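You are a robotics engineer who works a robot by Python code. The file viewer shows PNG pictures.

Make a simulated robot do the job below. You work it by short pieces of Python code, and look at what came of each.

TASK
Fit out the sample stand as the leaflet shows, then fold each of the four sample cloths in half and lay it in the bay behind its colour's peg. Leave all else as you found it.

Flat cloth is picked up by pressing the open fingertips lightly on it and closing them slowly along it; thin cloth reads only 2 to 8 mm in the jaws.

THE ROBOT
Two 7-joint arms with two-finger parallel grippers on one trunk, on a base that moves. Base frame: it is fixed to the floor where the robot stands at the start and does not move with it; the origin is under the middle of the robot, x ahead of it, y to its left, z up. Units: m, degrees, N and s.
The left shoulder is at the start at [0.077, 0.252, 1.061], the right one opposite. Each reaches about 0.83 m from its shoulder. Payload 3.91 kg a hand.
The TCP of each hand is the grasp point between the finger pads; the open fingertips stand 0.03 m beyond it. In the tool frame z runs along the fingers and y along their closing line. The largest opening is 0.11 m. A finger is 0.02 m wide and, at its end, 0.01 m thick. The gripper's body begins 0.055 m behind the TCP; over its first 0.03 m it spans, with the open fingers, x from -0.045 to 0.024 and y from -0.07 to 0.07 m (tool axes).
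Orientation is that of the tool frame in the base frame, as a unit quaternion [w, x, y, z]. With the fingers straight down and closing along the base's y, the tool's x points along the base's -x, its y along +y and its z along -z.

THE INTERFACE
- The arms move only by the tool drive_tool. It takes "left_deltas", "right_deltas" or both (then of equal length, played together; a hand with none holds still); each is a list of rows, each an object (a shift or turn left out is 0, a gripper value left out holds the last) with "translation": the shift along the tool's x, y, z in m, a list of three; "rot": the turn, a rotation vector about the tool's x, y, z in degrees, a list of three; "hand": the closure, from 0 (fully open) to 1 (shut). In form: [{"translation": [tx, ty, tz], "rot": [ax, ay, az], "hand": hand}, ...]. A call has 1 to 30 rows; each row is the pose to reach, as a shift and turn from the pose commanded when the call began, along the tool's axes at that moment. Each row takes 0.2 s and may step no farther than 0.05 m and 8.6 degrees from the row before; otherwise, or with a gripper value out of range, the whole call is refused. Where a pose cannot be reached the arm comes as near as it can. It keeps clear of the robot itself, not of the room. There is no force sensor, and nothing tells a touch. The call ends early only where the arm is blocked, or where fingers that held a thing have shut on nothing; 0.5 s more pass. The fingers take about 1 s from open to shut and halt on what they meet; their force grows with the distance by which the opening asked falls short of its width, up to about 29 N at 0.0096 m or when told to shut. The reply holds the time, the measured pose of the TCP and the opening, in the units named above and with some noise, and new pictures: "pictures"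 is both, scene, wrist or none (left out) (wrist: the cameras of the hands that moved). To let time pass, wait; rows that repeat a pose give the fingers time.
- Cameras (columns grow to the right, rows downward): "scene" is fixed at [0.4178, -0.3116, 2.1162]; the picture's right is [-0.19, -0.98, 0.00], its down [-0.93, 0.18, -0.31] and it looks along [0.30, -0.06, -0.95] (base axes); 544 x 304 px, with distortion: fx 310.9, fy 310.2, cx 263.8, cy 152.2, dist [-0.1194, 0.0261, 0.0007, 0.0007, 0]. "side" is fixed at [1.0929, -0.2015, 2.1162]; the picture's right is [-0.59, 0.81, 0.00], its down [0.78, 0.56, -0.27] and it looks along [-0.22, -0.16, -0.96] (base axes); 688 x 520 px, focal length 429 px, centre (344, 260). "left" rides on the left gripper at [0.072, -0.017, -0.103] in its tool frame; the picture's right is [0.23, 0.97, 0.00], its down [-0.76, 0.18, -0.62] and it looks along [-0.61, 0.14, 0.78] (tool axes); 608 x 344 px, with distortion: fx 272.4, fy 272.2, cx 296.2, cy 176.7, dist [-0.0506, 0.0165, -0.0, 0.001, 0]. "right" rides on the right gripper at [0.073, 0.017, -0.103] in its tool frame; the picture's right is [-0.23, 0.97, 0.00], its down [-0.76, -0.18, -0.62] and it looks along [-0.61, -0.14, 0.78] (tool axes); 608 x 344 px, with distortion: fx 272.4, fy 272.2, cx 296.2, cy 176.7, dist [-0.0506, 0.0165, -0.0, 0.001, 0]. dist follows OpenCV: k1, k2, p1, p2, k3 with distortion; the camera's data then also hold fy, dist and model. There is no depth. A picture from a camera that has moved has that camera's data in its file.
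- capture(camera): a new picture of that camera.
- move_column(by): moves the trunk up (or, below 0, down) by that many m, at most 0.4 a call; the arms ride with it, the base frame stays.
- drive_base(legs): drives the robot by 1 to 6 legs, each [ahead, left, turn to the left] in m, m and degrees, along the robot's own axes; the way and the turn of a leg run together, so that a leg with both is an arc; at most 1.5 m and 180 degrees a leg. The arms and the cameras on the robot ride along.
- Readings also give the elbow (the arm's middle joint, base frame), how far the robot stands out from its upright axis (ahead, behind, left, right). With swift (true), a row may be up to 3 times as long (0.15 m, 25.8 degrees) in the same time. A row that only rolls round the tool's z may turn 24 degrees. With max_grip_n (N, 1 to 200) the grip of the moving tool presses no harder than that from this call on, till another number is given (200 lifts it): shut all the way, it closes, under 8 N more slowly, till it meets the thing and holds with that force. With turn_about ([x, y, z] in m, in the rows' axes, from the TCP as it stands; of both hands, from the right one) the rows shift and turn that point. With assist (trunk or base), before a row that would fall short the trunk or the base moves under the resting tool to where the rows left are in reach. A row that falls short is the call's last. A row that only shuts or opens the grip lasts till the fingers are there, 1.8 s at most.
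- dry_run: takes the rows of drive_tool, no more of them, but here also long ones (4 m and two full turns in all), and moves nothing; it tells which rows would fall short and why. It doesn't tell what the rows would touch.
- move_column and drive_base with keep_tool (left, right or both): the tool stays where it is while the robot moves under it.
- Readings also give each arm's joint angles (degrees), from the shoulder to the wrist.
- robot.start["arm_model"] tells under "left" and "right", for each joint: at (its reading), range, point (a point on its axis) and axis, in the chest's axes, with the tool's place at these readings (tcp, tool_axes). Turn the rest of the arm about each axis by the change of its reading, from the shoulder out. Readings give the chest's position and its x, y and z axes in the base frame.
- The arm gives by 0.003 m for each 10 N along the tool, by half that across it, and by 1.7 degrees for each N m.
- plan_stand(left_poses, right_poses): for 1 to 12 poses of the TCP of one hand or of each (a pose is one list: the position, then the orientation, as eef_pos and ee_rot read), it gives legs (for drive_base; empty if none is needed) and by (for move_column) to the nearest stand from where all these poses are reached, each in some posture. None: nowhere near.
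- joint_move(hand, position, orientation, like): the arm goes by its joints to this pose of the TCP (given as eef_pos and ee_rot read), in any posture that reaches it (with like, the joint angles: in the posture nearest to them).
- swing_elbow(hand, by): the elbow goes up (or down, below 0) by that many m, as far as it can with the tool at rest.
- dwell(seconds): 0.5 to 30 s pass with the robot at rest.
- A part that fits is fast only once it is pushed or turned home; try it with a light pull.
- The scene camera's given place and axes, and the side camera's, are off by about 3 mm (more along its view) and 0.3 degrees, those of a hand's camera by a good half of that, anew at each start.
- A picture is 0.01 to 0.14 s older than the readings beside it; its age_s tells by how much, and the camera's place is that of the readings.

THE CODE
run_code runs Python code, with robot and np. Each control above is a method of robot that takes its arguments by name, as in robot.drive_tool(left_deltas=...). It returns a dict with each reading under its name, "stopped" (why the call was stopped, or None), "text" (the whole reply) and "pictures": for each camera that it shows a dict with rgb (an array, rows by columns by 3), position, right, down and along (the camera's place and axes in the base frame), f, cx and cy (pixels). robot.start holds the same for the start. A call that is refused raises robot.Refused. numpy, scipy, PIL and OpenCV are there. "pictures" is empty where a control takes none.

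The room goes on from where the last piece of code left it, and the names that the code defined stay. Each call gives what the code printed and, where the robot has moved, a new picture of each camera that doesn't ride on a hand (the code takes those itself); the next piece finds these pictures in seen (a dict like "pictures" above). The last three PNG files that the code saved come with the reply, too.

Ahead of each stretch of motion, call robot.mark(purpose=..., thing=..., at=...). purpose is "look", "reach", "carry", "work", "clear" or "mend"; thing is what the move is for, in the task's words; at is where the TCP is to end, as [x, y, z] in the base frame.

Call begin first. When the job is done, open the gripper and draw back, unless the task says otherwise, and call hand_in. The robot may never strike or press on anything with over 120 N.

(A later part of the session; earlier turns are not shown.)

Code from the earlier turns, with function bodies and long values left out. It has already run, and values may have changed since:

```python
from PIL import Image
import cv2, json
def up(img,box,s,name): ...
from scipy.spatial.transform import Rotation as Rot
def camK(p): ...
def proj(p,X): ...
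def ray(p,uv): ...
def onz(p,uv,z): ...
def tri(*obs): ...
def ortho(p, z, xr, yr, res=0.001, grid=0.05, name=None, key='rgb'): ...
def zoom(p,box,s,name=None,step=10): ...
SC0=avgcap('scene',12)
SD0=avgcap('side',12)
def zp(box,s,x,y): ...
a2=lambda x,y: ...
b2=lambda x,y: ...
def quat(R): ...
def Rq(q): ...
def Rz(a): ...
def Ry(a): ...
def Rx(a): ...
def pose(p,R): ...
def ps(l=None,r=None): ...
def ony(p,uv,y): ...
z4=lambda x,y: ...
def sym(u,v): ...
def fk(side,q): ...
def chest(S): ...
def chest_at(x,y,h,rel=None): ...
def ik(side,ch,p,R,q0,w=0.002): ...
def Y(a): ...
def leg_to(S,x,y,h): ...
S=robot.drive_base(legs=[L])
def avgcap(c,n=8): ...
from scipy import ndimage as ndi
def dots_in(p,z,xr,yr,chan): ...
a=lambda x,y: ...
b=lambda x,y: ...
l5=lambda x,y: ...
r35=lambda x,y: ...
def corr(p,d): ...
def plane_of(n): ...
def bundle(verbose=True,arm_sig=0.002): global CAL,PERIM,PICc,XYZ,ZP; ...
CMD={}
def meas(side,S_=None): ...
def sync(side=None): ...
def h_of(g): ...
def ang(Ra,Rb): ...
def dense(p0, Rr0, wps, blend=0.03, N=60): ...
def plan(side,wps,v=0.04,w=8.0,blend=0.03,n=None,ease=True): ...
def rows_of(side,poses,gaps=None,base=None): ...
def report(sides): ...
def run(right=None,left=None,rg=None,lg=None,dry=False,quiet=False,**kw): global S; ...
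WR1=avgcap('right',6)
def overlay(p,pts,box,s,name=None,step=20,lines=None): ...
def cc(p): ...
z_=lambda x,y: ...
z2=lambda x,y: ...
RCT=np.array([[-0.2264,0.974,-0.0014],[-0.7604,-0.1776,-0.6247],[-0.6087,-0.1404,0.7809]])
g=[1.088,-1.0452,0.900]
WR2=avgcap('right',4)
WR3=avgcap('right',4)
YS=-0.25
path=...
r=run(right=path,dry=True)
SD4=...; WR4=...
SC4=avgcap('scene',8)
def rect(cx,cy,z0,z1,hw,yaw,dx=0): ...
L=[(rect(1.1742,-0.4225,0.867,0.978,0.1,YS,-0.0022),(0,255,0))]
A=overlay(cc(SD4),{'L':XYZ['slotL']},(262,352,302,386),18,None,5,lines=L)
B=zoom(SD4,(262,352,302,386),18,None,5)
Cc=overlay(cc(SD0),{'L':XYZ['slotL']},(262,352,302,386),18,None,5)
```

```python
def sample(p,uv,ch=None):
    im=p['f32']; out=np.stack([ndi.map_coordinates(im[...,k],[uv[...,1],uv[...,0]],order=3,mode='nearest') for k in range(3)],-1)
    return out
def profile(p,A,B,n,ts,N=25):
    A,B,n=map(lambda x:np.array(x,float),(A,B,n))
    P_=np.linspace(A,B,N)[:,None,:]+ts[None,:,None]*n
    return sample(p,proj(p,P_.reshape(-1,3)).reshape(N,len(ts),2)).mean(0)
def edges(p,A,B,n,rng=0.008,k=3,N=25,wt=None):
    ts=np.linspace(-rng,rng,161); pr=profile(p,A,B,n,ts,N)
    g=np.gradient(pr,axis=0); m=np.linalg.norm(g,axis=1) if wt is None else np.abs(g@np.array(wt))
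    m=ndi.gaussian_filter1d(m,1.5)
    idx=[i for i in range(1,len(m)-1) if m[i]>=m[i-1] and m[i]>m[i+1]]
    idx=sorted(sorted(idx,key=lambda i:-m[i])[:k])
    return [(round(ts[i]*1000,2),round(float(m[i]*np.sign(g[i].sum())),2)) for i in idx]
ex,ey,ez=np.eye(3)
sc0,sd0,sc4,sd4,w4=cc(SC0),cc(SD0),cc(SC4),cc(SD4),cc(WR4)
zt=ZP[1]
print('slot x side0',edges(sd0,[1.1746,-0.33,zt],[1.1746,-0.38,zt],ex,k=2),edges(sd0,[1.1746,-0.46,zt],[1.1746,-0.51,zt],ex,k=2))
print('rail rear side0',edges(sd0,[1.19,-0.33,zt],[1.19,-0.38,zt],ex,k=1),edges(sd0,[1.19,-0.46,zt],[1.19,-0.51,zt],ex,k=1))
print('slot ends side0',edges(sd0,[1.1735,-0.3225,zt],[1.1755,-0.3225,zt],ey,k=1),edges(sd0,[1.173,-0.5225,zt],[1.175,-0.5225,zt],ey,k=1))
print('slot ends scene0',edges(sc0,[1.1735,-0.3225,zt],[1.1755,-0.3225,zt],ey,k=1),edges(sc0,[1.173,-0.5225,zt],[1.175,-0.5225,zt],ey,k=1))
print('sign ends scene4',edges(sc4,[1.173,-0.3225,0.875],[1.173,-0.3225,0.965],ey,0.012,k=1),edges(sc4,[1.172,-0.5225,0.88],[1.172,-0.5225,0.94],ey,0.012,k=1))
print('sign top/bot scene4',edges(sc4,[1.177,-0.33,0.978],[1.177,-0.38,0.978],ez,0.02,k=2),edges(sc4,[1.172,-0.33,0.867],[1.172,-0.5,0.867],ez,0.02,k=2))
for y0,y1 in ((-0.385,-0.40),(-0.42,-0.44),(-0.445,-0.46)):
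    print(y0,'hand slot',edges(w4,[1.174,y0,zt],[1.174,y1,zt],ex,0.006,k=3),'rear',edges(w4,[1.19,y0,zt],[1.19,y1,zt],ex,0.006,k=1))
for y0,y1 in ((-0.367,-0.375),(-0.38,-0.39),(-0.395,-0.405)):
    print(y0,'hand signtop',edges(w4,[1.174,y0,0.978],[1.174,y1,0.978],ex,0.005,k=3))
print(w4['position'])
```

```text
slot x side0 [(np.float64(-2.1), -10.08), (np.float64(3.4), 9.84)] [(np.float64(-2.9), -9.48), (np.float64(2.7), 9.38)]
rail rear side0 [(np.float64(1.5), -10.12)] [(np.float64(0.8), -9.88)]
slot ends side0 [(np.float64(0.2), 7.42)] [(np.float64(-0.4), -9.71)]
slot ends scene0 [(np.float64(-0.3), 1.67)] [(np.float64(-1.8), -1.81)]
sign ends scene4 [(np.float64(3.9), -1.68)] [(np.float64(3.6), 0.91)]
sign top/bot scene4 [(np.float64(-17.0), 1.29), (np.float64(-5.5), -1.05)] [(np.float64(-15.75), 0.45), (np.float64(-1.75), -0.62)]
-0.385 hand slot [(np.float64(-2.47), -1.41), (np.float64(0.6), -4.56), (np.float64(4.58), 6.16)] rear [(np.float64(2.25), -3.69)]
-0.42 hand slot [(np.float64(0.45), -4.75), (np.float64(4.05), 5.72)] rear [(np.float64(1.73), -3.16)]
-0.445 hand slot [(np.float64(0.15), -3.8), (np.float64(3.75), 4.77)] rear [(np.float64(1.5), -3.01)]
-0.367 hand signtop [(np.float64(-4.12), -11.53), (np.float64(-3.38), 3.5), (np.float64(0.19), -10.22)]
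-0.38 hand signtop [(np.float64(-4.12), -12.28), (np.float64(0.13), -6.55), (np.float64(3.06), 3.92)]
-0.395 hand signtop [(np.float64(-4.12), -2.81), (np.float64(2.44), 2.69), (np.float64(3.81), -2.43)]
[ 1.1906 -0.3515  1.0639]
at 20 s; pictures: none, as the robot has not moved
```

```python
def linefit(p,x0,z,ys,rng,pick):
    out=[]
    for y in ys:
        e=edges(p,[x0,y-0.004,z],[x0,y+0.004,z],ex,rng,k=4)
        e=[q for q in e if np.sign(q[1])==pick]; e=max(e,key=lambda q:abs(q[1])); out.append(x0+e[0]/1000)
    c=np.polyfit(ys,out,1); return round(-np.degrees(c[0]),2), round(np.polyval(c,-0.423),4), (1000*(np.array(out)-np.polyval(c,ys))).round(2)
print('slot rear',linefit(w4,1.178,zt,np.linspace(-0.385,-0.455,8),0.002,1))
print('rail rear',linefit(w4,1.1915,zt,np.linspace(-0.385,-0.56,12),0.003,-1))
print('sign top front',linefit(w4,1.170,0.978,np.linspace(-0.367,-0.398,8),0.001,-1))
run(right=plan('right',[([1.177,-0.4271,0.936],Y(-90.7))],v=0.02))
WR5=avgcap('right',6); WR5['tcp']=meas('right'); SD5=avgcap('side',8); SC5=avgcap('scene',12)
sc5,sd5,w5=cc(SC5),cc(SD5),cc(WR5)
print('sign ends scene',edges(sc5,[1.173,-0.3228,0.855],[1.173,-0.3228,0.94],ey,0.012,k=1),edges(sc5,[1.172,-0.5228,0.86],[1.172,-0.5228,0.93],ey,0.012,k=1))
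for y0,y1 in ((-0.385,-0.40),(-0.42,-0.44),(-0.445,-0.455)):
    print(y0,'hand slot',edges(w5,[1.174,y0,zt],[1.174,y1,zt],ex,0.006,k=3),'rear',edges(w5,[1.19,y0,zt],[1.19,y1,zt],ex,0.006,k=1))
print('signtop',edges(w5,[1.174,-0.372,0.954],[1.174,-0.39,0.954],ex,0.005,k=3))
zoom(WR5,(220,0,340,130),8,'a.png',10)
Image.fromarray(np.vstack([zoom(SC5,(222,62,286,92),20,None,5),np.hstack([zoom(SD5,(272,360,304,388),20,None,5),zoom(SD0,(272,360,304,388),20,None,5)])])).save('b.png')
```

```text
slot rear (np.float64(-0.77), np.float64(1.1781), array([ 0.03,  0.07, -0.15, -0.01,  0.02,  0.06, -0.06,  0.03]))
rail rear (np.float64(-0.58), np.float64(1.1918), array([ 0.11, -0.14,  0.02, -0.05,  0.05, -0.02,  0.03,  0.11, -0.29,  0.21,  0.03, -0.06]))
sign top front (np.float64(-0.05), np.float64(1.1699), array([-0.02, -0.01,  0.03,  0.01, -0.  , -0.01, -0.  , -0.  ]))
right t=21.3 pos [ 1.1768 -0.427   0.9355] err mm [-0.2  0.1 -0.5] rot err [-0.08  0.08  0.05] gap 0.0043 q [-60, 147, 68, 54, -75, 78, -40]
sign ends scene [(np.float64(0.3), -1.09)] [(np.float64(1.05), 0.83)]
-0.385 hand slot [(np.float64(-3.9), 3.11), (np.float64(-0.97), -2.79), (np.float64(3.53), -4.54)] rear [(np.float64(2.48), -3.82)]
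-0.42 hand slot [(np.float64(-1.2), -1.63), (np.float64(3.08), -4.02), (np.float64(4.72), 2.18)] rear [(np.float64(2.1), -3.57)]
-0.445 hand slot [(np.float64(-1.8), -1.0), (np.float64(2.85), -1.74), (np.float64(4.58), 1.22)] rear [(np.float64(2.03), -3.89)]
signtop [(np.float64(-0.81), -12.37), (np.float64(-0.06), 2.55), (np.float64(3.5), -8.7)]
at 21 s; pictures: scene, side, a.png, b.png
```

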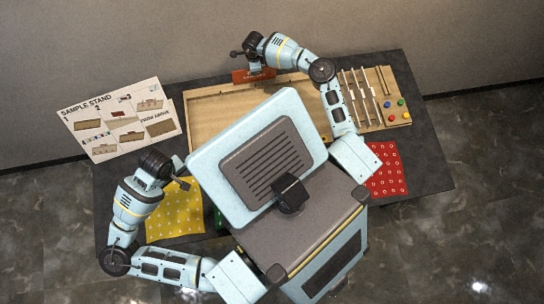

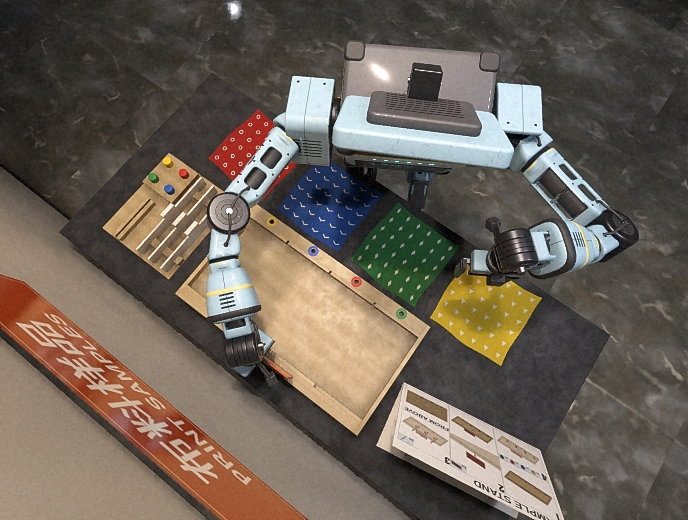

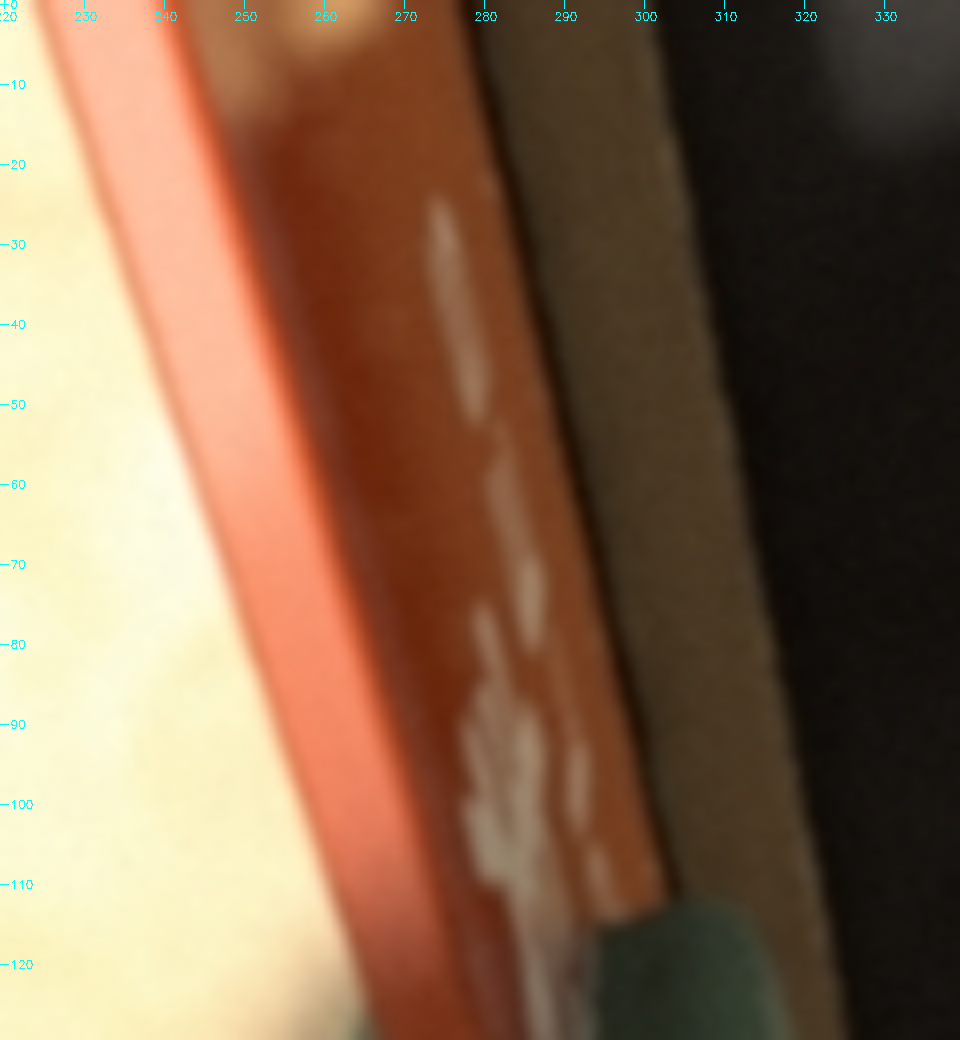

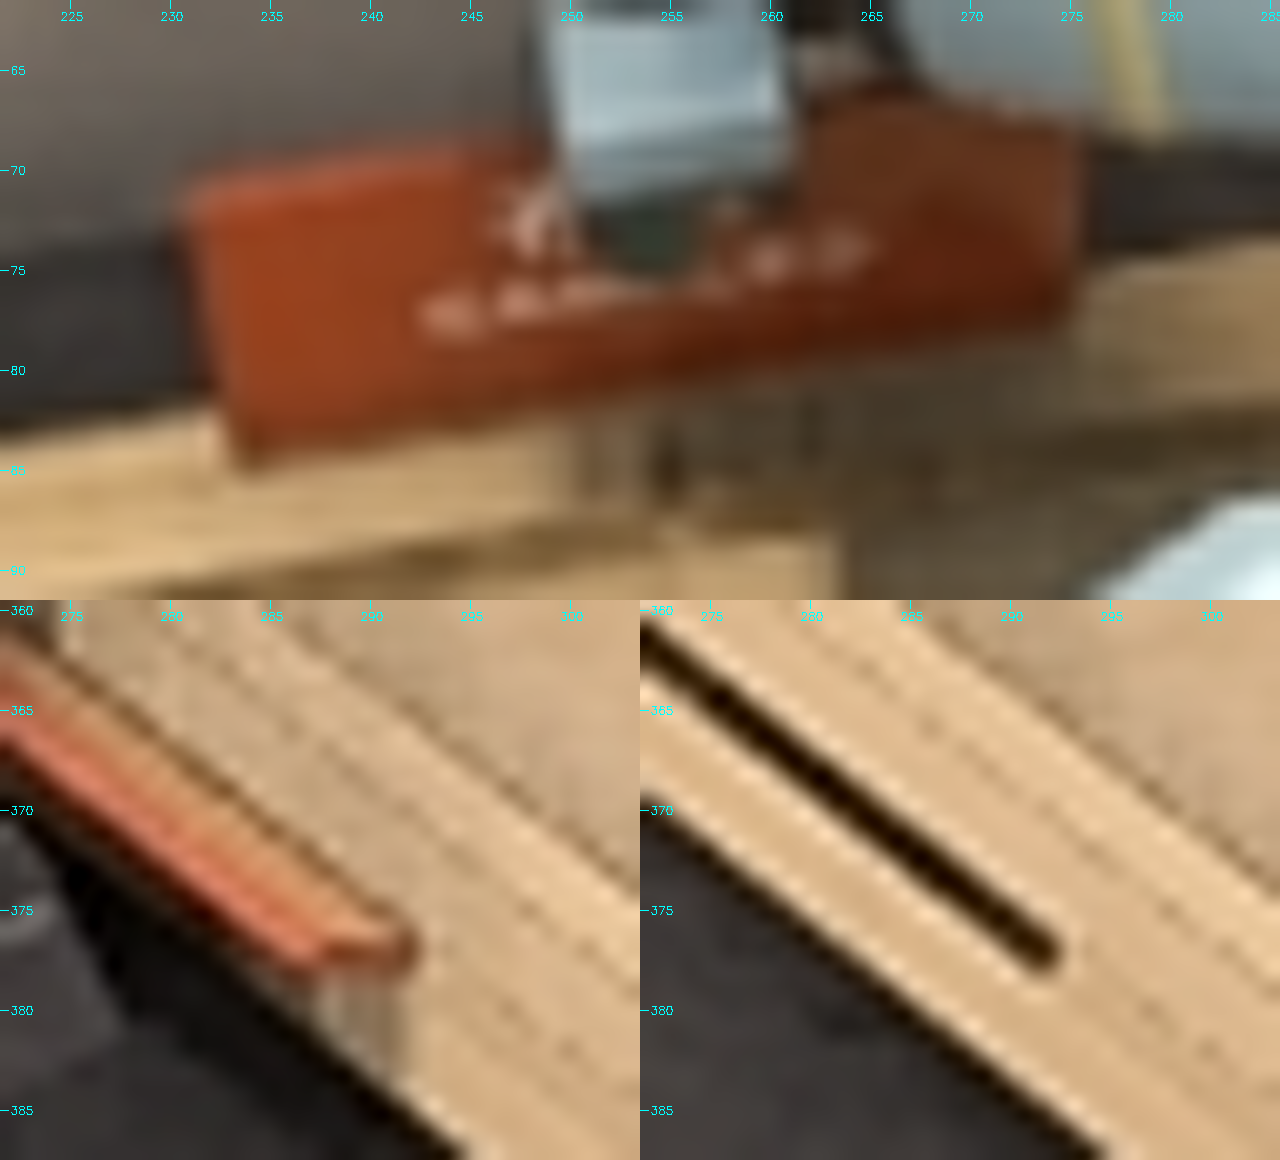

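```python
robot.mark(purpose='work',thing='sign board',at=[1.177,-0.4275,0.905])
run(right=plan('right',[([1.177,-0.4276,0.924],Y(-90.7))],v=0.006))
WR6=avgcap('right',3); zoom(WR6,(220,0,340,130),6,'a.png',10)
```

```text
right t=22.4 pos [ 1.1773 -0.4273  0.9231] err mm [ 0.3  0.3 -0.9] rot err [-0.08  0.08  0.05] gap 0.0043 q [-62, 147, 70, 54, -76, 78, -40]
at 22 s; pictures: scene, side, a.png
```

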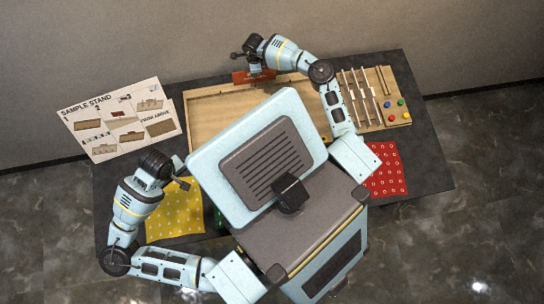

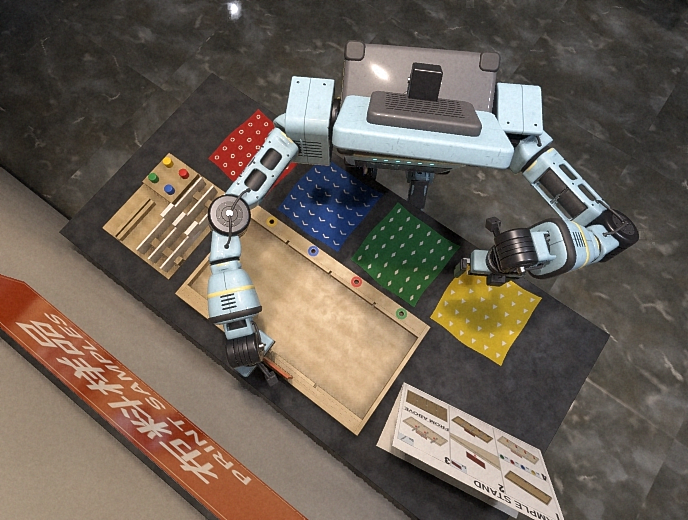

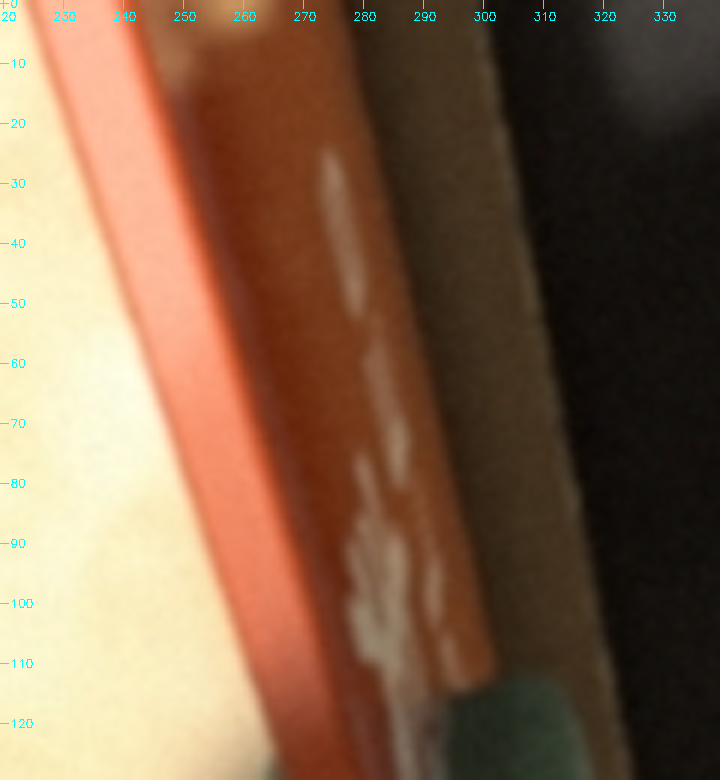

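```python
def shift_of(Wa,Wb,box):
    x0,y0,x1,y1=box
    f=lambda W: cv2.cvtColor(W['f32'][y0:y1,x0:x1].astype(np.float32),cv2.COLOR_RGB2GRAY)
    A,B=f(Wa),f(Wb); A=A-cv2.GaussianBlur(A,(0,0),6); B=B-cv2.GaussianBlur(B,(0,0),6)
    M=np.eye(2,3,dtype=np.float32)
    try: _,M=cv2.findTransformECC(A,B,M,cv2.MOTION_TRANSLATION,(3,100,1e-5),None,1)
    except Exception as e: return None
    return M[:,2].round(2)
run(right=plan('right',[([1.177,-0.4276,0.903],Y(-90.7))],v=0.006))
WR7=avgcap('right',3); print(shift_of(WR6,WR7,(235,10,262,90)))
Image.fromarray(np.hstack([zoom(WR6,(220,0,340,200),4,None,10),zoom(WR7,(220,0,340,200),4,None,10)])).save('a.png')
```

```text
right t=23.7 pos [ 1.1779 -0.4277  0.9028] err mm [ 0.9 -0.1 -0.2] rot err [-0.08 -0.08  0.05] gap 0.0043 q [-66, 147, 75, 53, -81, 78, -40]
[-1.23 -3.67]
at 24 s; pictures: scene, side, a.png
```

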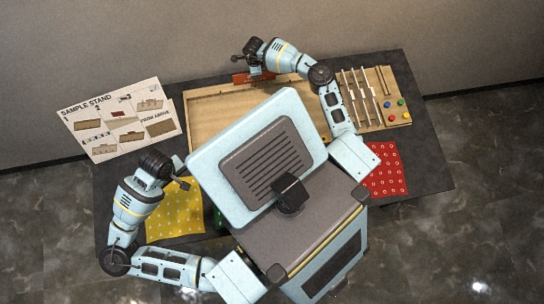

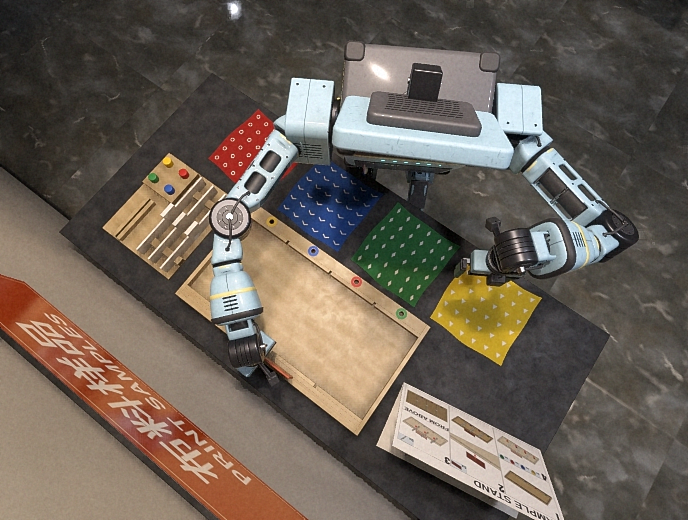

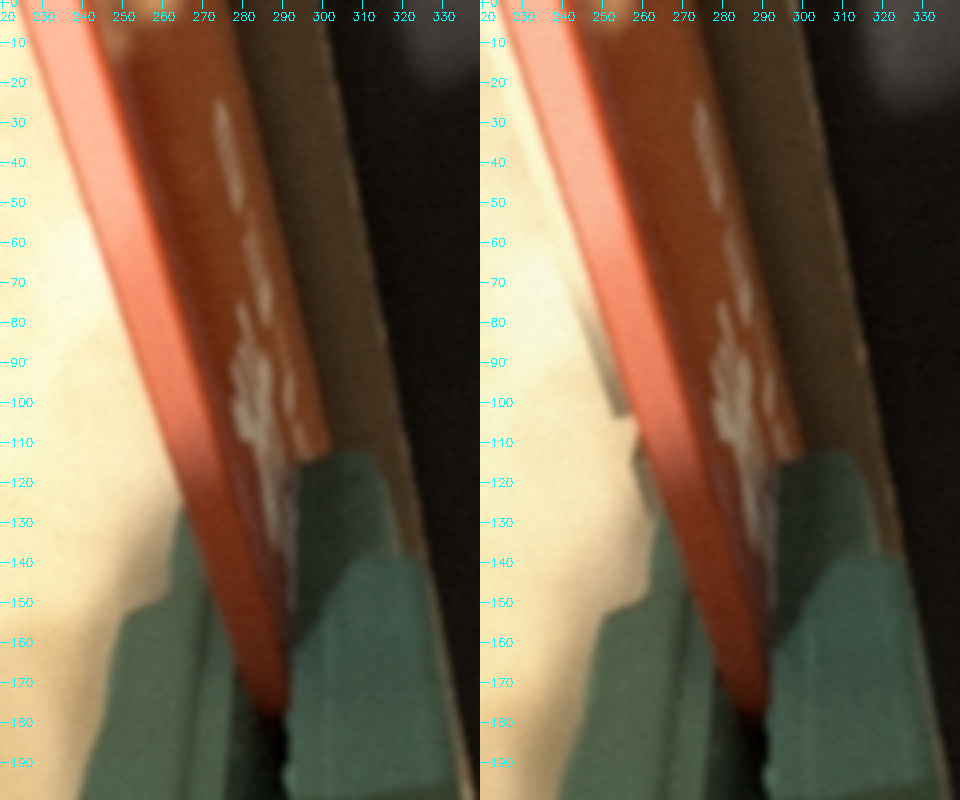

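```python
run(right=plan('right',[([1.177,-0.4276,0.894],Y(-90.7))],v=0.004))
WR8=avgcap('right',3); print(shift_of(WR7,WR8,(270,20,296,110)), S['chest position'])
Image.fromarray(np.hstack([zoom(WR7,(220,0,340,200),4,None,10),zoom(WR8,(220,0,340,200),4,None,10)])).save('a.png')
```

```text
right t=24.7 pos [ 1.1768 -0.4272  0.9002] err mm [-0.2  0.4  6.2] rot err [-0.   -0.16  0.05] gap 0.0043 q [-66, 147, 75, 53, -81, 78, -40]
[-0.09  0.09] [0.4798, -0.4389, 1.1697]
at 25 s; pictures: scene, side, a.png
```

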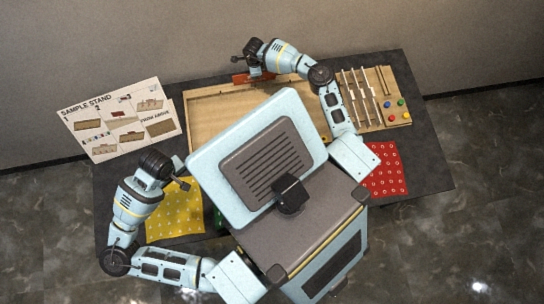

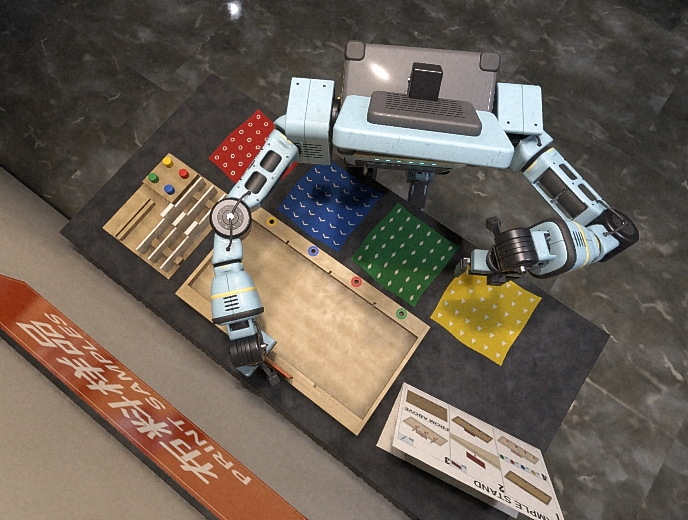

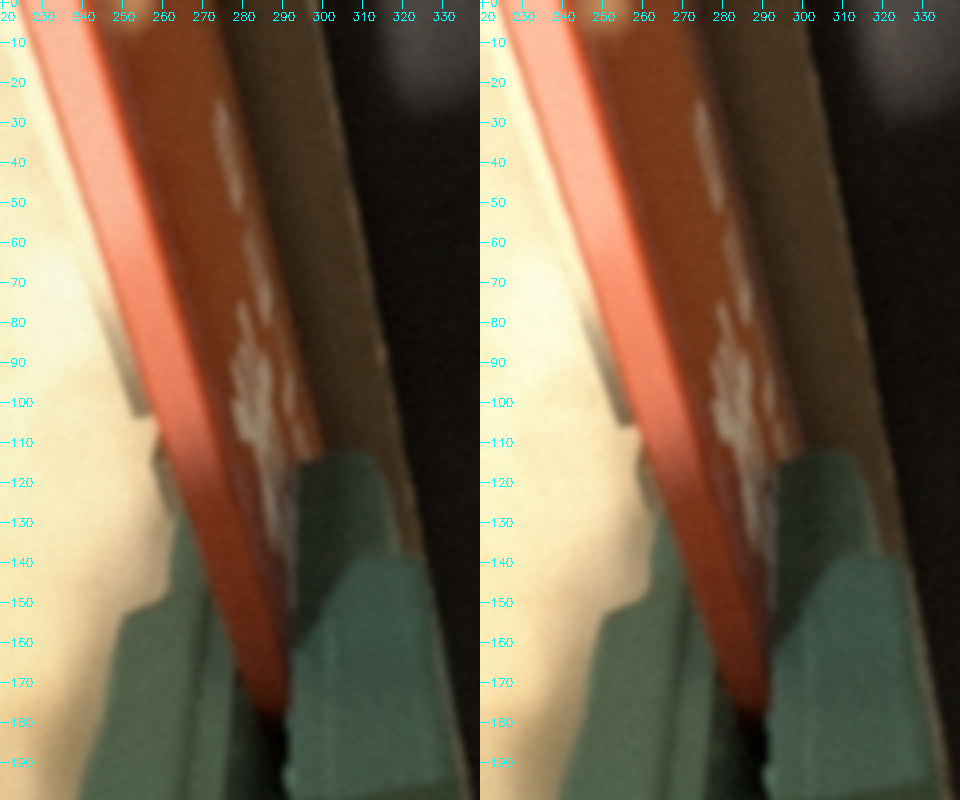

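```python
run(right=plan('right',[([1.177,-0.4276,0.886],Y(-90.7))],v=0.004))
WR9=avgcap('right',3); print(shift_of(WR8,WR9,(270,20,296,110)))
zc=meas('right')[0][2]
run(right=plan('right',[([1.177,-0.4276,0.9035],Y(-90.7))],v=0.008))
WR10=avgcap('right',3); print(shift_of(WR9,WR10,(270,20,296,110)), shift_of(WR9,WR10,(240,70,258,110)))
Image.fromarray(np.hstack([zoom(W,(220,0,340,200),4,None,10) for W in (WR8,WR9,WR10)])).save('a.png')
```

```text
right t=25.4 pos [ 1.1765 -0.4272  0.9002] err mm [-0.5  0.4 14.2] rot err [-0.   -0.32  0.05] gap 0.0043 q [-66, 147, 75, 53, -81, 77, -40]
[-0.02  0.03]
right t=26.9 pos [ 1.1761 -0.4289  0.9062] err mm [-0.9 -1.3  2.7] rot err [ 0.24 -0.41  0.05] gap 0.0043 q [-63, 147, 69, 55, -77, 75, -40]
[ 0.15 -0.14] [ 1.32 -5.65]
at 27 s; pictures: scene, side, a.png
```

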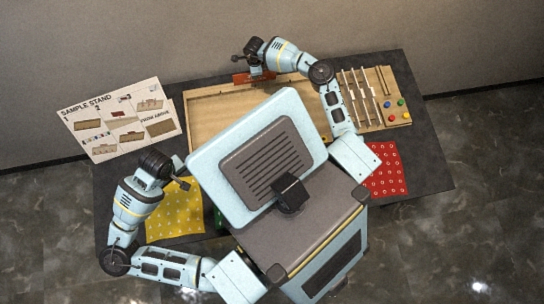

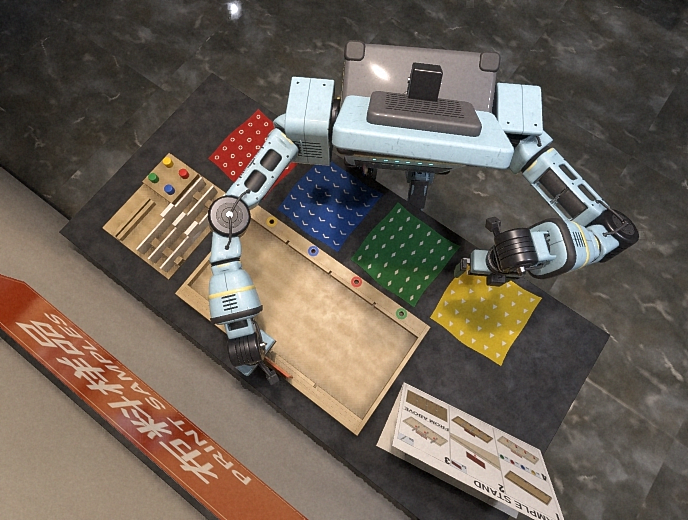

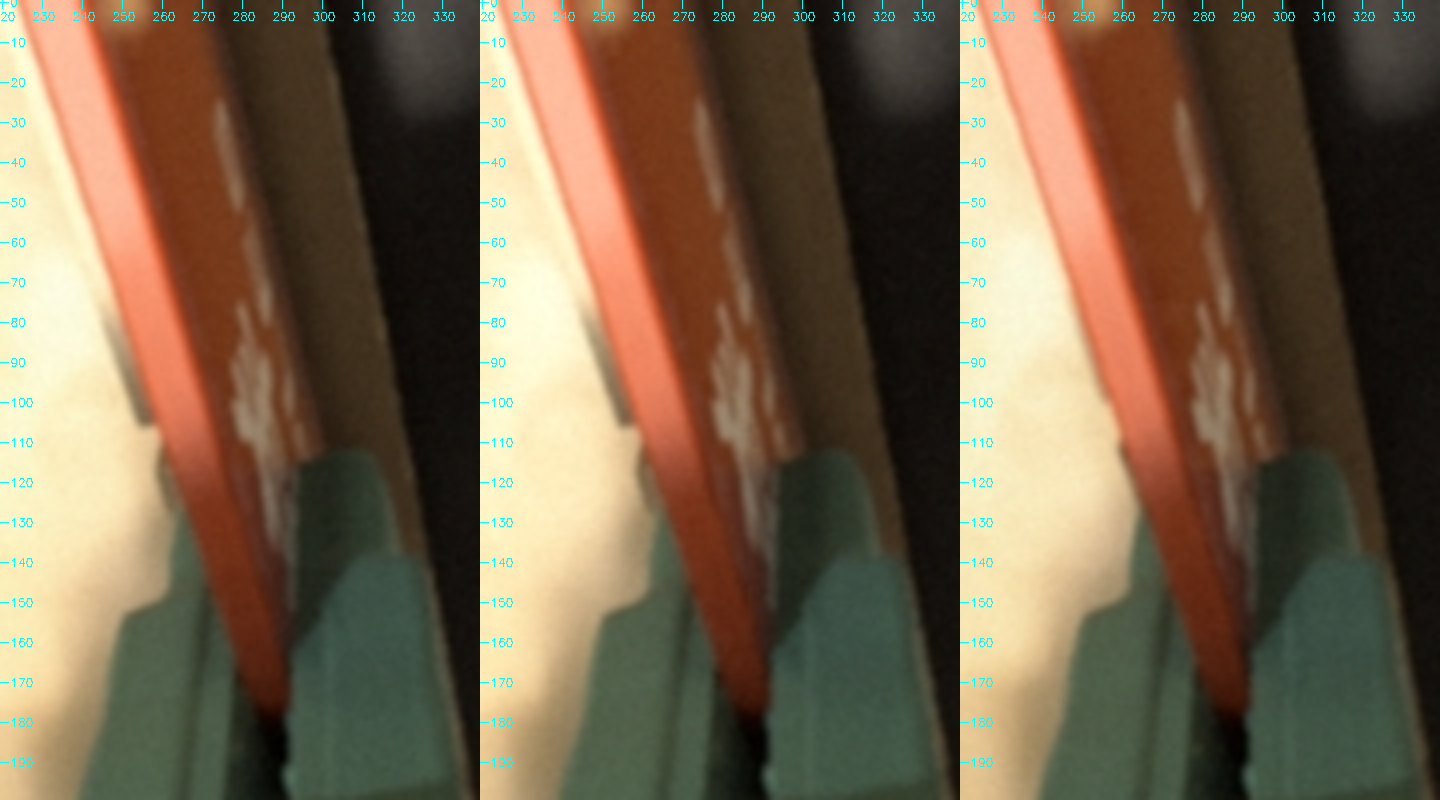

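```python
robot.mark(purpose='mend',thing='sign board',at=[1.177,-0.4276,0.900])
def tcp_from_cam(W):
    K,D,Rc,c=camK(W); RT=Rc.T@RCT; u,_,vt=np.linalg.svd(RT); RT=u@vt
    return c-RT@np.array([0.0715,0.0167,-0.103]),RT
for W in (WR4,WR5,WR6,WR7,WR8,WR9,WR10): 
    p_,R_=tcp_from_cam(W); print(p_,np.degrees(Rot.from_matrix(R_@Y(-90.7).T).as_rotvec()).round(2))
p_,R_=meas('right'); CMD['right']=(p_+[0,0,0.0005],R_)
run(right=plan('right',[([1.177,-0.4276,0.934],Y(-90.7))],v=0.012))
WR11=avgcap('right',4); w=cc(WR11); p_,R_=tcp_from_cam(WR11); print(p_,np.degrees(Rot.from_matrix(R_@Y(-90.7).T).as_rotvec()).round(2))
for y0,y1 in ((-0.385,-0.40),(-0.42,-0.44),(-0.445,-0.455)):
    print(y0,'hand slot',edges(w,[1.174,y0,zt],[1.174,y1,zt],ex,0.006,k=3),'rear',edges(w,[1.19,y0,zt],[1.19,y1,zt],ex,0.006,k=1))
Image.fromarray(np.hstack([zoom(W,(220,0,340,200),4,None,10) for W in (WR5,WR11)])).save('a.png')
```

```text
[ 1.1732 -0.4221  0.9599] [0.1  0.   0.53]
[ 1.1759 -0.4257  0.9354] [0.05 0.09 0.04]
[ 1.1765 -0.4259  0.9229] [0.03 0.11 0.04]
[ 1.1769 -0.4265  0.9026] [0.03 0.07 0.02]
[ 1.1758 -0.4258  0.9001] [ 0.11 -0.11  0.06]
[ 1.1756 -0.4257  0.9001] [ 0.12 -0.32  0.05]
[ 1.175  -0.4276  0.9061] [ 0.31 -0.22  0.07]
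right t=28.7 pos [ 1.177  -0.4284  0.9326] err mm [ 0.  -0.8 -1.4] rot err [-0.16  0.33  0.05] gap 0.0043 q [-60, 147, 69, 54, -75, 78, -41]
[ 1.176  -0.4269  0.9326] [-0.11  0.41  0.08]
-0.385 hand slot [(np.float64(-3.9), 3.0), (np.float64(-1.12), -3.14), (np.float64(3.45), -5.05)] rear [(np.float64(2.63), -3.97)]
-0.42 hand slot [(np.float64(-1.42), -1.71), (np.float64(3.08), -4.55), (np.float64(4.72), 2.52)] rear [(np.float64(2.33), -3.5)]
-0.445 hand slot [(np.float64(-1.95), -1.27), (np.float64(2.63), -1.87), (np.float64(4.5), 1.34)] rear [(np.float64(2.03), -3.09)]
at 29 s; pictures: scene, side, a.png
```

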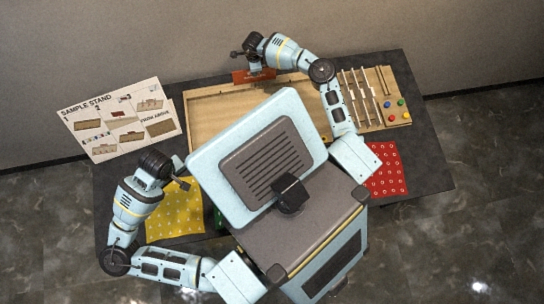

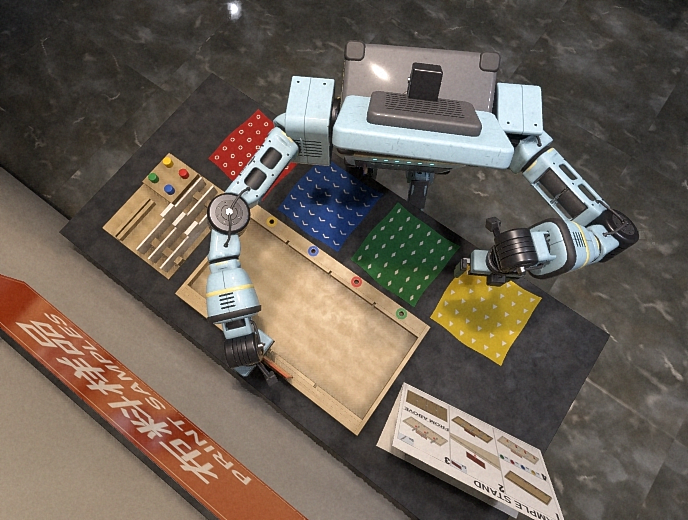

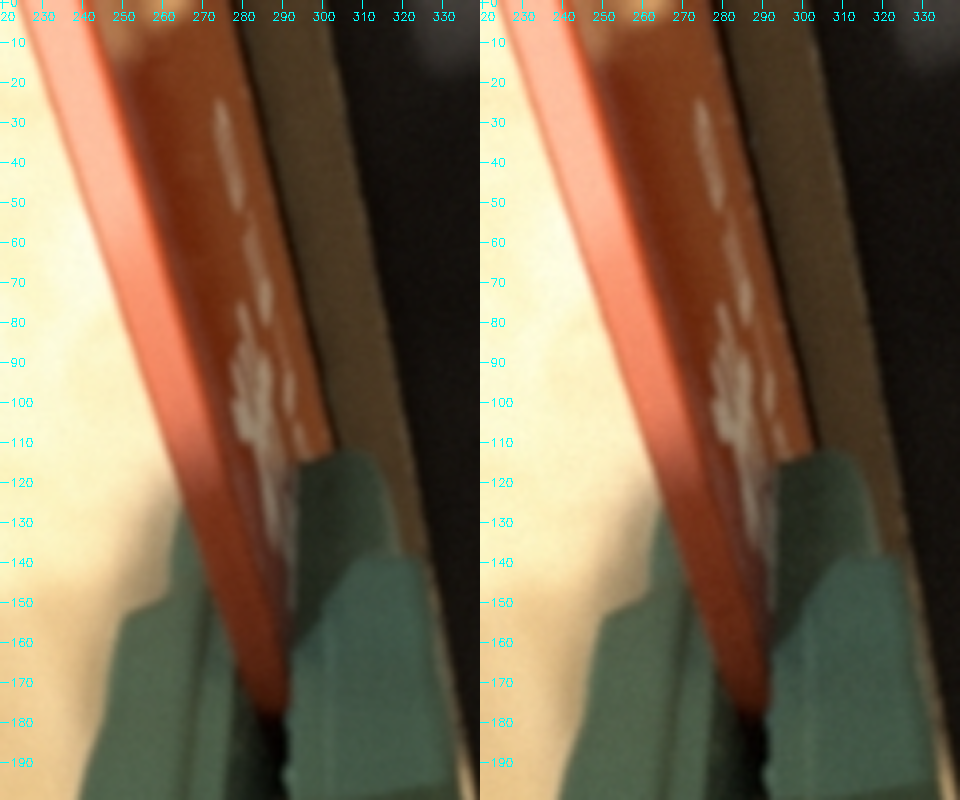

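```python
def tcp_from_cam(W):
    K,D,Rc,c=camK(W); RT=Rc.T@RCT; u,_,vt=np.linalg.svd(RT); RT=u@vt
    return c-RT@np.array([0.073,0.017,-0.103]),RT
p_,R_=meas('right'); CMD['right']=(p_+[0,0,0.0005],R_)
robot.mark(purpose='work',thing='sign board',at=[1.177,-0.4276,0.900])
run(right=plan('right',[([1.177,-0.4274,0.928],Y(-90.7)),([1.177,-0.4274,0.9035],Y(-90.7))],v=0.007,blend=0.003))
for z in (0.900,0.897,0.893):
    run(right=[(np.array([1.177,-0.4274,z]),Y(-90.7))])
    W=avgcap('right',1); print(tcp_from_cam(W)[0])
WR12=avgcap('right',4)
```

```text
right t=30.3 pos [ 1.1769 -0.4275  0.903 ] err mm [-0.1 -0.1 -0.5] rot err [0.16 0.16 0.05] gap 0.0043 q [-66, 147, 75, 53, -80, 78, -41]
right t=30.8 pos [ 1.1769 -0.4274  0.9004] err mm [-0.1  0.   0.4] rot err [0.   0.16 0.05] gap 0.0043 q [-66, 147, 74, 53, -80, 78, -41]
[ 1.1756 -0.4276  0.9001]
right t=31.1 pos [ 1.1769 -0.4273  0.9004] err mm [-0.1  0.1  3.4] rot err [0.   0.16 0.05] gap 0.0043 q [-66, 147, 74, 52, -80, 77, -41]
[ 1.1756 -0.4276  0.9002]
right t=31.6 pos [ 1.1765 -0.4273  0.9004] err mm [-0.5  0.1  7.4] rot err [-0.   -0.16  0.05] gap 0.0043 q [-66, 147, 74, 53, -80, 77, -41]
[ 1.1751 -0.4275  0.9002]
at 32 s; pictures: scene, side
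```

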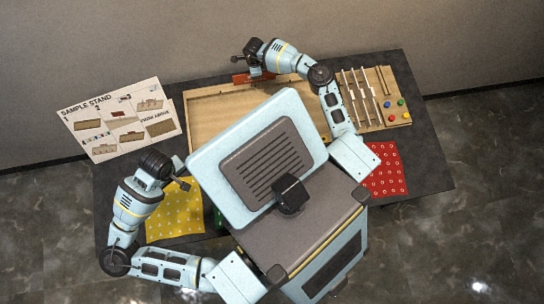

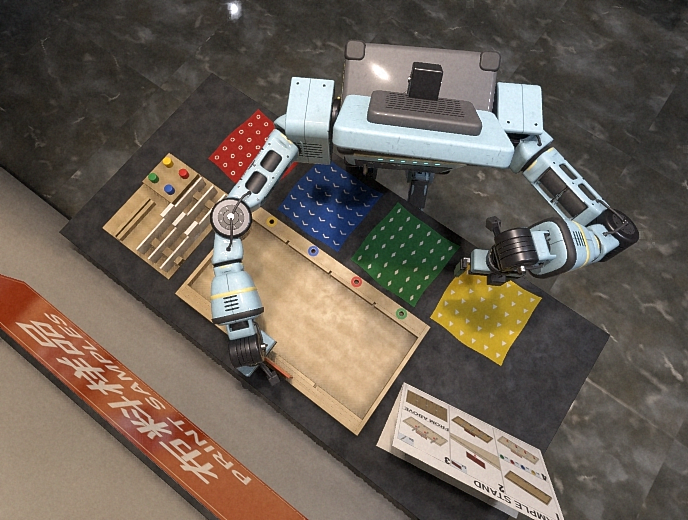

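```python
run(right=plan('right',[([1.177,-0.4274,0.9024],Y(-90.7))],v=0.005))
WR13=avgcap('right',4); print(tcp_from_cam(WR13)[0], shift_of(WR12,WR13,(270,20,296,110)), shift_of(WR12,WR13,(240,70,258,110)))
```

```text
right t=32.5 pos [ 1.1769 -0.4275  0.9022] err mm [-0.1 -0.1 -0.2] rot err [0.16 0.16 0.05] gap 0.0043 q [-66, 147, 74, 53, -80, 77, -41]
[ 1.1756 -0.4276  0.9019] [ 0.04 -0.06] [ 0.43 -1.1 ]
at 32 s; pictures: scene, side
```

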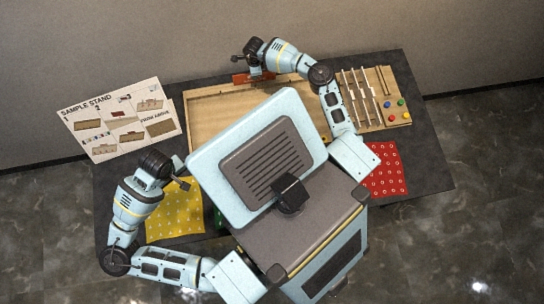

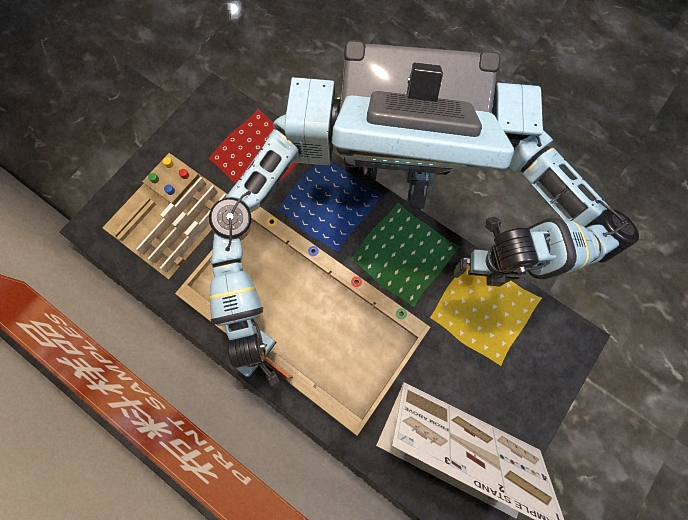

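```python
w0=PICc['WR0']
top=onz(w0,r35(612,461),zt); print(top)
for y0,y1 in ((-0.62,-0.68),(-0.69,-0.74),(-0.46,-0.55)):
    print(edges(w0,[1.1465,y0,0.822],[1.146,y1,0.822],ez,0.024,k=2), edges(w0,[1.1465,y0,zt],[1.146,y1,zt],ex,0.006,k=1))
wl=PICc['WL0']
print(edges(wl,[1.1475,-0.275,0.822],[1.1475,-0.30,0.822],ez,0.024,k=3))
print(edges(sd0,[1.1465,-0.62,zt],[1.1465,-0.7,zt],ex,0.006,k=2),edges(sd0,[0.866,-0.62,zt],[0.866,-0.7,zt],ex,0.008,k=2))
print('right wall',edges(sd0,[0.92,-0.749,0.822],[1.1,-0.75,0.822],ez,0.03,k=3),edges(sd0,[0.92,-0.749,zt],[1.1,-0.75,zt],ey,0.016,k=3))
SC6=avgcap('scene',10); SD6=avgcap('side',6); sc6=cc(SC6)
print('sign top',edges(sc6,[1.1775,-0.33,0.92],[1.1775,-0.38,0.92],ez,0.02,k=2))
print('tray sign top',edges(sd0,[1.01,-1.0477,0.918],[1.17,-1.048,0.918],ez,0.02,k=2),edges(sd0,[1.17,-1.041,0.808],[1.183,-1.041,0.808],ez,0.02,k=2))
A=overlay(w0,{},(220,110,400,200),8,None,20,lines=[[[1.1465,-0.45,z],[1.146,-0.75,z]] for z in (0.807,zt)])
Image.fromarray(A).save('a.png')
```

```text
[ 1.1446 -0.7501  0.837 ]
[(np.float64(-12.6), -3.51), (np.float64(14.1), 5.55)] [(np.float64(-0.6), 2.33)]
[(np.float64(-13.8), -3.38), (np.float64(13.2), 6.16)] [(np.float64(-1.2), 2.61)]
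[(np.float64(-10.8), -3.35), (np.float64(16.2), 5.29)] [(np.float64(0.75), 2.2)]
[(np.float64(-10.2), -15.92), (np.float64(-6.9), 3.46), (np.float64(16.8), 15.61)]
[(np.float64(-1.72), -1.07), (np.float64(1.58), 2.58)] [(np.float64(-2.1), -8.57), (np.float64(2.1), 4.99)]
right wall [(np.float64(-11.62), -5.57), (np.float64(14.62), 10.15), (np.float64(24.38), -2.2)] [(np.float64(-12.2), 15.81), (np.float64(0.2), -12.47), (np.float64(11.2), 7.08)]
sign top [(np.float64(-11.75), 1.39), (np.float64(0.0), -2.97)]
tray sign top [(np.float64(-8.0), 5.66), (np.float64(-1.0), -7.08)] [(np.float64(-3.5), 1.49), (np.float64(13.5), 0.29)]
at 32 s; pictures: a.png
```

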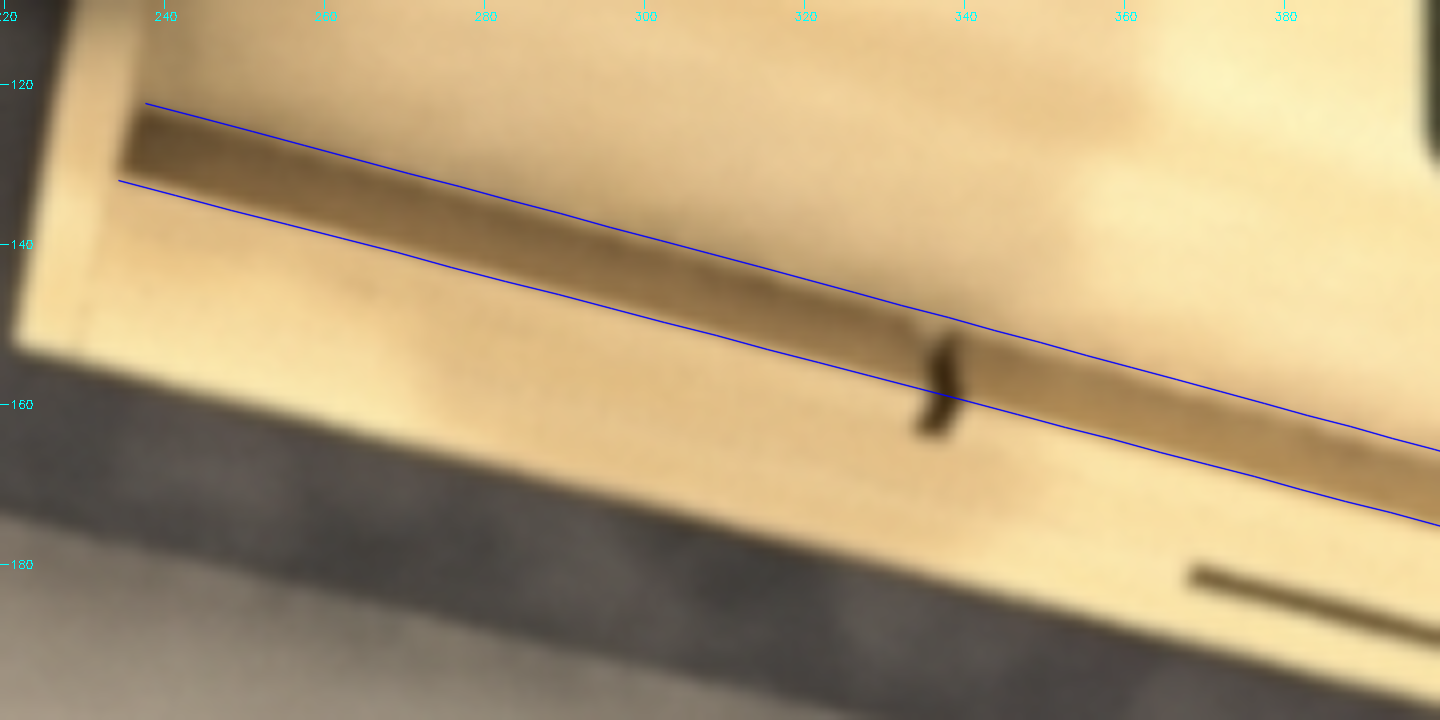

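```python
run(right=plan('right',[([1.177,-0.4274,0.884],Y(-90.7))],v=0.005))
WR14=avgcap('right',2); print(tcp_from_cam(WR14)[0], shift_of(WR12,WR14,(270,20,296,110)))
run(right=plan('right',[([1.177,-0.4274,0.9016],Y(-90.7))],v=0.005))
WR15=avgcap('right',2); print(tcp_from_cam(WR15)[0], shift_of(WR12,WR15,(270,20,296,110)), shift_of(WR12,WR15,(240,70,258,110)))
```

```text
right t=33.5 pos [ 1.1757 -0.4268  0.9004] err mm [-1.3  0.6 16.4] rot err [ 0.08 -0.73  0.05] gap 0.0043 q [-66, 147, 73, 53, -80, 76, -40]
[ 1.1746 -0.4268  0.9001] [ 0.02 -0.05]
right t=34.9 pos [ 1.1758 -0.4288  0.9043] err mm [-1.2 -1.4  2.7] rot err [ 0.48 -0.33  0.05] gap 0.0043 q [-64, 146, 70, 55, -78, 75, -40]
[ 1.1748 -0.4291  0.9041] [ 0.17 -0.1 ] [ 0.83 -3.43]
at 35 s; pictures: scene, side
```

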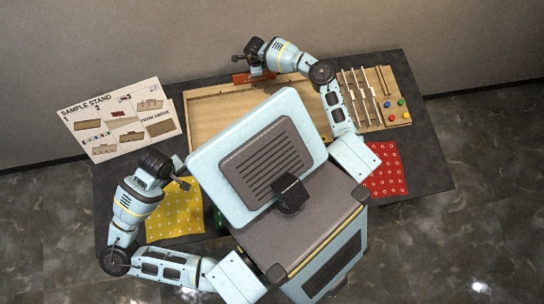

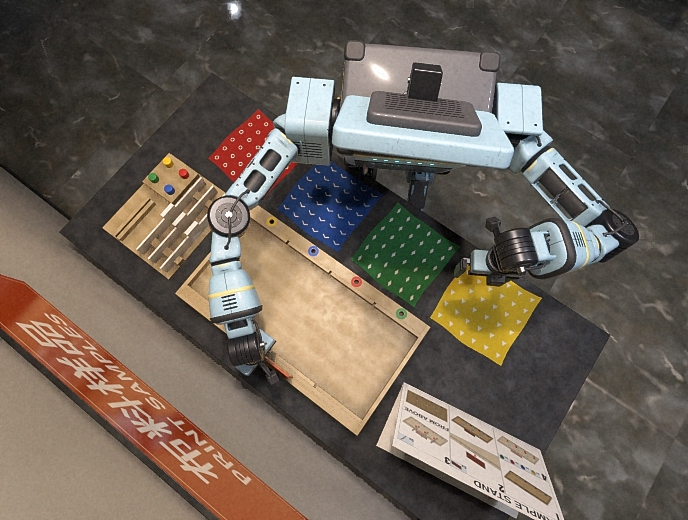

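```python
robot.mark(purpose='work',thing='sign board',at=[1.177,-0.4274,0.900])
p_,R_=meas('right'); CMD['right']=(p_+[0,-0.0008,-0.0004],Y(-90.7))
run(right=plan('right',[([1.177,-0.4274,0.9295],Y(-90.7))],v=0.012))
p_,R_=meas('right')
if abs(p_[1]+0.4275)<0.001 and abs(p_[0]-1.177)<0.001:
    run(right=plan('right',[([1.177,-0.4274,0.905],Y(-90.7))],v=0.01)+plan('right',[([1.177,-0.4274,0.886],Y(-90.7))],n=11,ease=False)[6:])
```

```text
right t=36.2 pos [ 1.1761 -0.4263  0.9301] err mm [-0.9  1.1  0.6] rot err [ 0.65 -0.    0.05] gap 0.0043 q [-61, 146, 70, 55, -76, 78, -40]
at 36 s; pictures: scene, side
```

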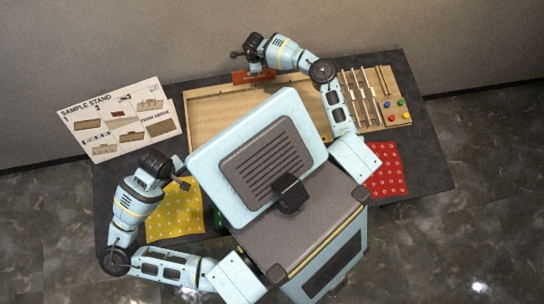

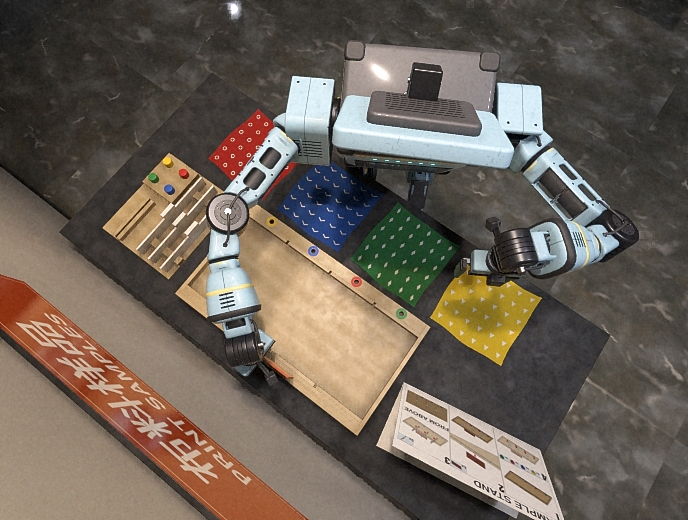

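```python
p_,R_=meas('right'); CMD['right']=(p_+[0,0,0.0005],R_)
Rr=Y(-90.7)
run(right=[(np.array([1.177,-0.4274,z]),Rr) for z in (0.9315,0.930,0.925,0.917,0.909,0.903)])
p_,R_=meas('right')
W=avgcap('right',2); print(shift_of(WR12,W,(270,20,296,110)))
if p_[2]<0.9045:
    run(right=[(np.array([1.177,-0.4274,z]),Rr) for z in (0.897,0.891,0.886)])
    W=avgcap('right',2); print(shift_of(WR12,W,(270,20,296,110)))
```

```text
right t=37.7 pos [ 1.1776 -0.4281  0.9029] err mm [ 0.6 -0.7 -0.1] rot err [-0.33 -0.16  0.05] gap 0.0043 q [-66, 147, 76, 53, -82, 78, -40]
[ 0.11 -0.14]
right t=38.5 pos [ 1.1768 -0.4273  0.9003] err mm [-0.2  0.1 14.3] rot err [ 0.08 -0.73  0.05] gap 0.0043 q [-66, 147, 75, 53, -82, 77, -40]
[ 0.06 -0.02]
at 38 s; pictures: scene, side
```

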